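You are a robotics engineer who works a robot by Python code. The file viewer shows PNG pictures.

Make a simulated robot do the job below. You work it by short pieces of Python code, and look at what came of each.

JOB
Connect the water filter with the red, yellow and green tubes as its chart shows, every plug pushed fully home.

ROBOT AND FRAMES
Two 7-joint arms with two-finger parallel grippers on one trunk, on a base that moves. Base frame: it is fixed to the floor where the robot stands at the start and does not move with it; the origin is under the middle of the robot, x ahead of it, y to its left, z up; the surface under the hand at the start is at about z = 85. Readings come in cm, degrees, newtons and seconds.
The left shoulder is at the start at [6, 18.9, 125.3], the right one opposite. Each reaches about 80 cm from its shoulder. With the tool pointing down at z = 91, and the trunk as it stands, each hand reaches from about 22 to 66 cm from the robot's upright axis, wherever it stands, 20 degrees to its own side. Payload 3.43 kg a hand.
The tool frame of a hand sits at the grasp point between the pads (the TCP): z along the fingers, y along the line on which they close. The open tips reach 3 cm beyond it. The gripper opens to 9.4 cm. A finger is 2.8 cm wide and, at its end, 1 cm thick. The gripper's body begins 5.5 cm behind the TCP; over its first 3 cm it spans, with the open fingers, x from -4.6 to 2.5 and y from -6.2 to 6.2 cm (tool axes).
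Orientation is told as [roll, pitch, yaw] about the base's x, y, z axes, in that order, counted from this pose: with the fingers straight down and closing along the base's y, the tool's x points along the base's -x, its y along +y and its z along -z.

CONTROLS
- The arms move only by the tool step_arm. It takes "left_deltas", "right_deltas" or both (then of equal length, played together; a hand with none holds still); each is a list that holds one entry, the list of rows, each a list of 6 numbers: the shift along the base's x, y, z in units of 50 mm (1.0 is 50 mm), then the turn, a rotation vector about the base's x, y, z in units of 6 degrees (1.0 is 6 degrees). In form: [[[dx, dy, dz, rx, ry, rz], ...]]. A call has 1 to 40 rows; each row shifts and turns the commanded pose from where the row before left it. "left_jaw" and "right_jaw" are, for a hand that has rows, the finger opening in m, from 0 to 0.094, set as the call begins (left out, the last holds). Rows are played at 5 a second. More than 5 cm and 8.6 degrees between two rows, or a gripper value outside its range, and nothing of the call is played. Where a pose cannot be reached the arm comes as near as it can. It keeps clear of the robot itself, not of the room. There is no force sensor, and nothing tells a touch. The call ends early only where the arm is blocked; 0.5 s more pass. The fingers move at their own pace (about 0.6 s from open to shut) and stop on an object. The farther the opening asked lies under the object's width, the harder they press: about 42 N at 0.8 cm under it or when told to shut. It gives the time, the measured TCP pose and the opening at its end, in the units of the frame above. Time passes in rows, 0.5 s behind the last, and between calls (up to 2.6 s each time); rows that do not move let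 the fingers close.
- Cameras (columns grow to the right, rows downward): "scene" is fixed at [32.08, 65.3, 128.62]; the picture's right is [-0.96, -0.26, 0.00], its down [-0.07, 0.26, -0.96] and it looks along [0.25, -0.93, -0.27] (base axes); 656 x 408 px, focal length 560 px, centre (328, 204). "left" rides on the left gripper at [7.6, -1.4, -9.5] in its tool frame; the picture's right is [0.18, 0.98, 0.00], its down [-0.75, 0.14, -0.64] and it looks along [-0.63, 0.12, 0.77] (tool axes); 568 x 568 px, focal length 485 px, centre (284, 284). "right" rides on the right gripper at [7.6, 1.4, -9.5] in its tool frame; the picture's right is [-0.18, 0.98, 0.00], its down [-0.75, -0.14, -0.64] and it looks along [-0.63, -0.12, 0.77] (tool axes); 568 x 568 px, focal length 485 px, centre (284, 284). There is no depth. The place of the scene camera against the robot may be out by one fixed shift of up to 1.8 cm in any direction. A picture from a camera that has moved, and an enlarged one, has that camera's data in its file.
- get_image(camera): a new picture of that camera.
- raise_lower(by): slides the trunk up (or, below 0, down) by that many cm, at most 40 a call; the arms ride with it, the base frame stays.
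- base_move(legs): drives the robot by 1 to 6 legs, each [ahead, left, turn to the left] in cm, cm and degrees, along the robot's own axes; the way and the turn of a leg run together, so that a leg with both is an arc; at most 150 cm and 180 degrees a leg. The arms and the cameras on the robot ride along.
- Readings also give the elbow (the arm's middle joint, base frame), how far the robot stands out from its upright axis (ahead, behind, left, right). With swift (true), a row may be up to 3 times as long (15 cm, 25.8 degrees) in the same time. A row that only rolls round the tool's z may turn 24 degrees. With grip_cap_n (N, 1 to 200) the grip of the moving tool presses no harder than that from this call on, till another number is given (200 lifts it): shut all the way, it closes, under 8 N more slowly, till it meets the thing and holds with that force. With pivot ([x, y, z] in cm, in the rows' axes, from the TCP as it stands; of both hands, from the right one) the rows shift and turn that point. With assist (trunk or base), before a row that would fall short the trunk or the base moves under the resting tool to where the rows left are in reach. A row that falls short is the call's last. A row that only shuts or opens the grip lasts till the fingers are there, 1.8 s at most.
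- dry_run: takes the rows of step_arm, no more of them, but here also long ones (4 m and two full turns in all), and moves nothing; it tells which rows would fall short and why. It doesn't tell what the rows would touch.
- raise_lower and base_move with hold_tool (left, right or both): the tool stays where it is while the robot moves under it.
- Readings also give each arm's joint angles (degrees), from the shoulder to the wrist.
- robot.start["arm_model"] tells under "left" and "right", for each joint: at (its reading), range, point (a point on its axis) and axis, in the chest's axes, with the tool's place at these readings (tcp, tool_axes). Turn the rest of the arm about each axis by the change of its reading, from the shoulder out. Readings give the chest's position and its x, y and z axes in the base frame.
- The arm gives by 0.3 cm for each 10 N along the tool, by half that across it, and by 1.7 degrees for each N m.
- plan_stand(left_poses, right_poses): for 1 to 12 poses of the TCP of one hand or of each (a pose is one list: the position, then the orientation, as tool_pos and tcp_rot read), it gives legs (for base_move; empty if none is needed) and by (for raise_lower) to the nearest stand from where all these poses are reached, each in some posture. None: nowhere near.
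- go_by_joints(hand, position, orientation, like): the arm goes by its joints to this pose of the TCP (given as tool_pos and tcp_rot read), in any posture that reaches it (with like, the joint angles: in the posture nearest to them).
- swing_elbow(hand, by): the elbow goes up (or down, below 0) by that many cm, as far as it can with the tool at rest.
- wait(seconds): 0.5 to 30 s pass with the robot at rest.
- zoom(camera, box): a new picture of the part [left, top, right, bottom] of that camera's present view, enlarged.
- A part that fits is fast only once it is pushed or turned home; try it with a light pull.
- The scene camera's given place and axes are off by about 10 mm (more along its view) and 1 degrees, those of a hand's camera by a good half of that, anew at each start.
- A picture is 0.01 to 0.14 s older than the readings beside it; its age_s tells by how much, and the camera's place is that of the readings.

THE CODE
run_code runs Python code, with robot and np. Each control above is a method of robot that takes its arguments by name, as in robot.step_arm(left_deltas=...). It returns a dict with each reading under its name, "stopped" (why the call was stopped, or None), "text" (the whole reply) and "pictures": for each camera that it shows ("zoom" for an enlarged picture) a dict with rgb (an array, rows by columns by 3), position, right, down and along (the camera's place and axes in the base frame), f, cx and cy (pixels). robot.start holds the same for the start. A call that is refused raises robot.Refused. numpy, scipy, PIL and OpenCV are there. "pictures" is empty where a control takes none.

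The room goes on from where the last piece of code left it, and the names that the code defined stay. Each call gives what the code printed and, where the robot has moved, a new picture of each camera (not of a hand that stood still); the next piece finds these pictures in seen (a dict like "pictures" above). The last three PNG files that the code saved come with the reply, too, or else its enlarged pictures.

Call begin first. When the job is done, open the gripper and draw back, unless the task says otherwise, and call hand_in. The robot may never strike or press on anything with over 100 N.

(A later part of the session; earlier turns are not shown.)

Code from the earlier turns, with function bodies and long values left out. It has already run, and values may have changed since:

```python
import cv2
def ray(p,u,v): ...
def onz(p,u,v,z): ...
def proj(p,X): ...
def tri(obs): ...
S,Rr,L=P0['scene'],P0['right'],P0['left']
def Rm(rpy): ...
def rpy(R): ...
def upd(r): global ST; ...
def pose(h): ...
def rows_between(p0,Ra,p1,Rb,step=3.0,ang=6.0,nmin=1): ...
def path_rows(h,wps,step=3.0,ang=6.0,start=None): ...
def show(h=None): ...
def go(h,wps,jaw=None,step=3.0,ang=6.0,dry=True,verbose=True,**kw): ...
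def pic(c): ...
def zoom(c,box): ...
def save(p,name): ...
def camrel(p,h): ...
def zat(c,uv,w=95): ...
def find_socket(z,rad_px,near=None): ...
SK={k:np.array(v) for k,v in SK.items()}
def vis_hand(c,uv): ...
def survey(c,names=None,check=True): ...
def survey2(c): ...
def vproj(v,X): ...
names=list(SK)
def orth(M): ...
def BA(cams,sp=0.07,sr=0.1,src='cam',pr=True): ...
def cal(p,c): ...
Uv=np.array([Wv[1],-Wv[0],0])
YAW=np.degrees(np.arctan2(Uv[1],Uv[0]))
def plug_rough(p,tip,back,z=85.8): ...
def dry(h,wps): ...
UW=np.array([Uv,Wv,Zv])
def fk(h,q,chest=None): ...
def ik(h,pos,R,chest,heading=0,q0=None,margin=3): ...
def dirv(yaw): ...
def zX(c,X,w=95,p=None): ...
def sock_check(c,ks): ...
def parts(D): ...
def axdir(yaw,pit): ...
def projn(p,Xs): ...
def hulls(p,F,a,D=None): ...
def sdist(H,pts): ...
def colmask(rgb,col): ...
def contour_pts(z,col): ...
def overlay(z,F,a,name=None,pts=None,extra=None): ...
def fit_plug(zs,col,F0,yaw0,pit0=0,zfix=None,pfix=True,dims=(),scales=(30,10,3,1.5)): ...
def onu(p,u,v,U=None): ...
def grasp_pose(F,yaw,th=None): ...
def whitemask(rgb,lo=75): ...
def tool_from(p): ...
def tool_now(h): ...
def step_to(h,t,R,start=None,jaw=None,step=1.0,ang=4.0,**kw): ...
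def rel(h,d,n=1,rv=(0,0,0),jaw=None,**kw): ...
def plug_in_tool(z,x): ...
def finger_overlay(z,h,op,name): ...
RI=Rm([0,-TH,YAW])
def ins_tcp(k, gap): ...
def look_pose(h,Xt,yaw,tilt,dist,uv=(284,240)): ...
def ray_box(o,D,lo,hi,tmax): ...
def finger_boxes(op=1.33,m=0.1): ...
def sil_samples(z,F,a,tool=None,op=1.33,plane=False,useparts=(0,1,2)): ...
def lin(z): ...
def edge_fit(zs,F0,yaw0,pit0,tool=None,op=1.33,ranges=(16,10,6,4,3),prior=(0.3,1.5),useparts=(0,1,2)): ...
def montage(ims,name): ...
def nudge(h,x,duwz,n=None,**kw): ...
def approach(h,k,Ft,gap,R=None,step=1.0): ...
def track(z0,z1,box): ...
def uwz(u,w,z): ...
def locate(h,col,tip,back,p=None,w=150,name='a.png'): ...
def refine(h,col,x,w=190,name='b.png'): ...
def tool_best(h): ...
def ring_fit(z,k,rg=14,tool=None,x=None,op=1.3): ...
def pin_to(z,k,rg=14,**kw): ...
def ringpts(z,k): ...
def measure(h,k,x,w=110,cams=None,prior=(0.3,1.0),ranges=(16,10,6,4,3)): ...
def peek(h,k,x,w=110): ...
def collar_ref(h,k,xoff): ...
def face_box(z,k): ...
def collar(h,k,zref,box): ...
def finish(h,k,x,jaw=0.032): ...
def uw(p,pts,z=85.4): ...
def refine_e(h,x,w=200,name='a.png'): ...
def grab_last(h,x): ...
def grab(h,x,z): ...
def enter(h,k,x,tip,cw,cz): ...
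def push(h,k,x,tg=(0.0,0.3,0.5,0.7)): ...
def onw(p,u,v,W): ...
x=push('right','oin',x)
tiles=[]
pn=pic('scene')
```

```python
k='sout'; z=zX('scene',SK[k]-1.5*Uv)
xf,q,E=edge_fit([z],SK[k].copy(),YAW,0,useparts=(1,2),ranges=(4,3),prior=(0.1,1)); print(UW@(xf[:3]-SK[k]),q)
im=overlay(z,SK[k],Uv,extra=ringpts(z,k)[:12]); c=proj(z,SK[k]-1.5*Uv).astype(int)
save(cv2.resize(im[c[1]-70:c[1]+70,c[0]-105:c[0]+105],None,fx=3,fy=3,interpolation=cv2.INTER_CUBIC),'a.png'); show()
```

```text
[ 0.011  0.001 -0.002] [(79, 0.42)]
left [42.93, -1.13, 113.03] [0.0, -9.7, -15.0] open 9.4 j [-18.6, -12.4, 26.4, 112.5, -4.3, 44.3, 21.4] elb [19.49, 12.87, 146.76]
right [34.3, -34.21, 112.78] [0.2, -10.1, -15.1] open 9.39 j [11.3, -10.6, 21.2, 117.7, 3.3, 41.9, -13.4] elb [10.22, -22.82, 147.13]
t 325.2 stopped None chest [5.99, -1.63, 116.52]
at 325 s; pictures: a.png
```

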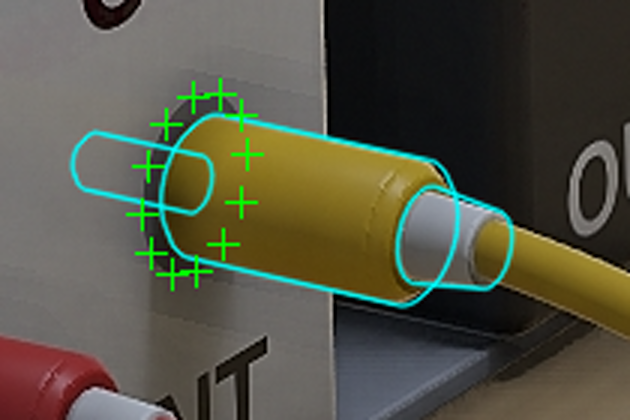

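Request:
hand_in()

```text
Handed in.
```

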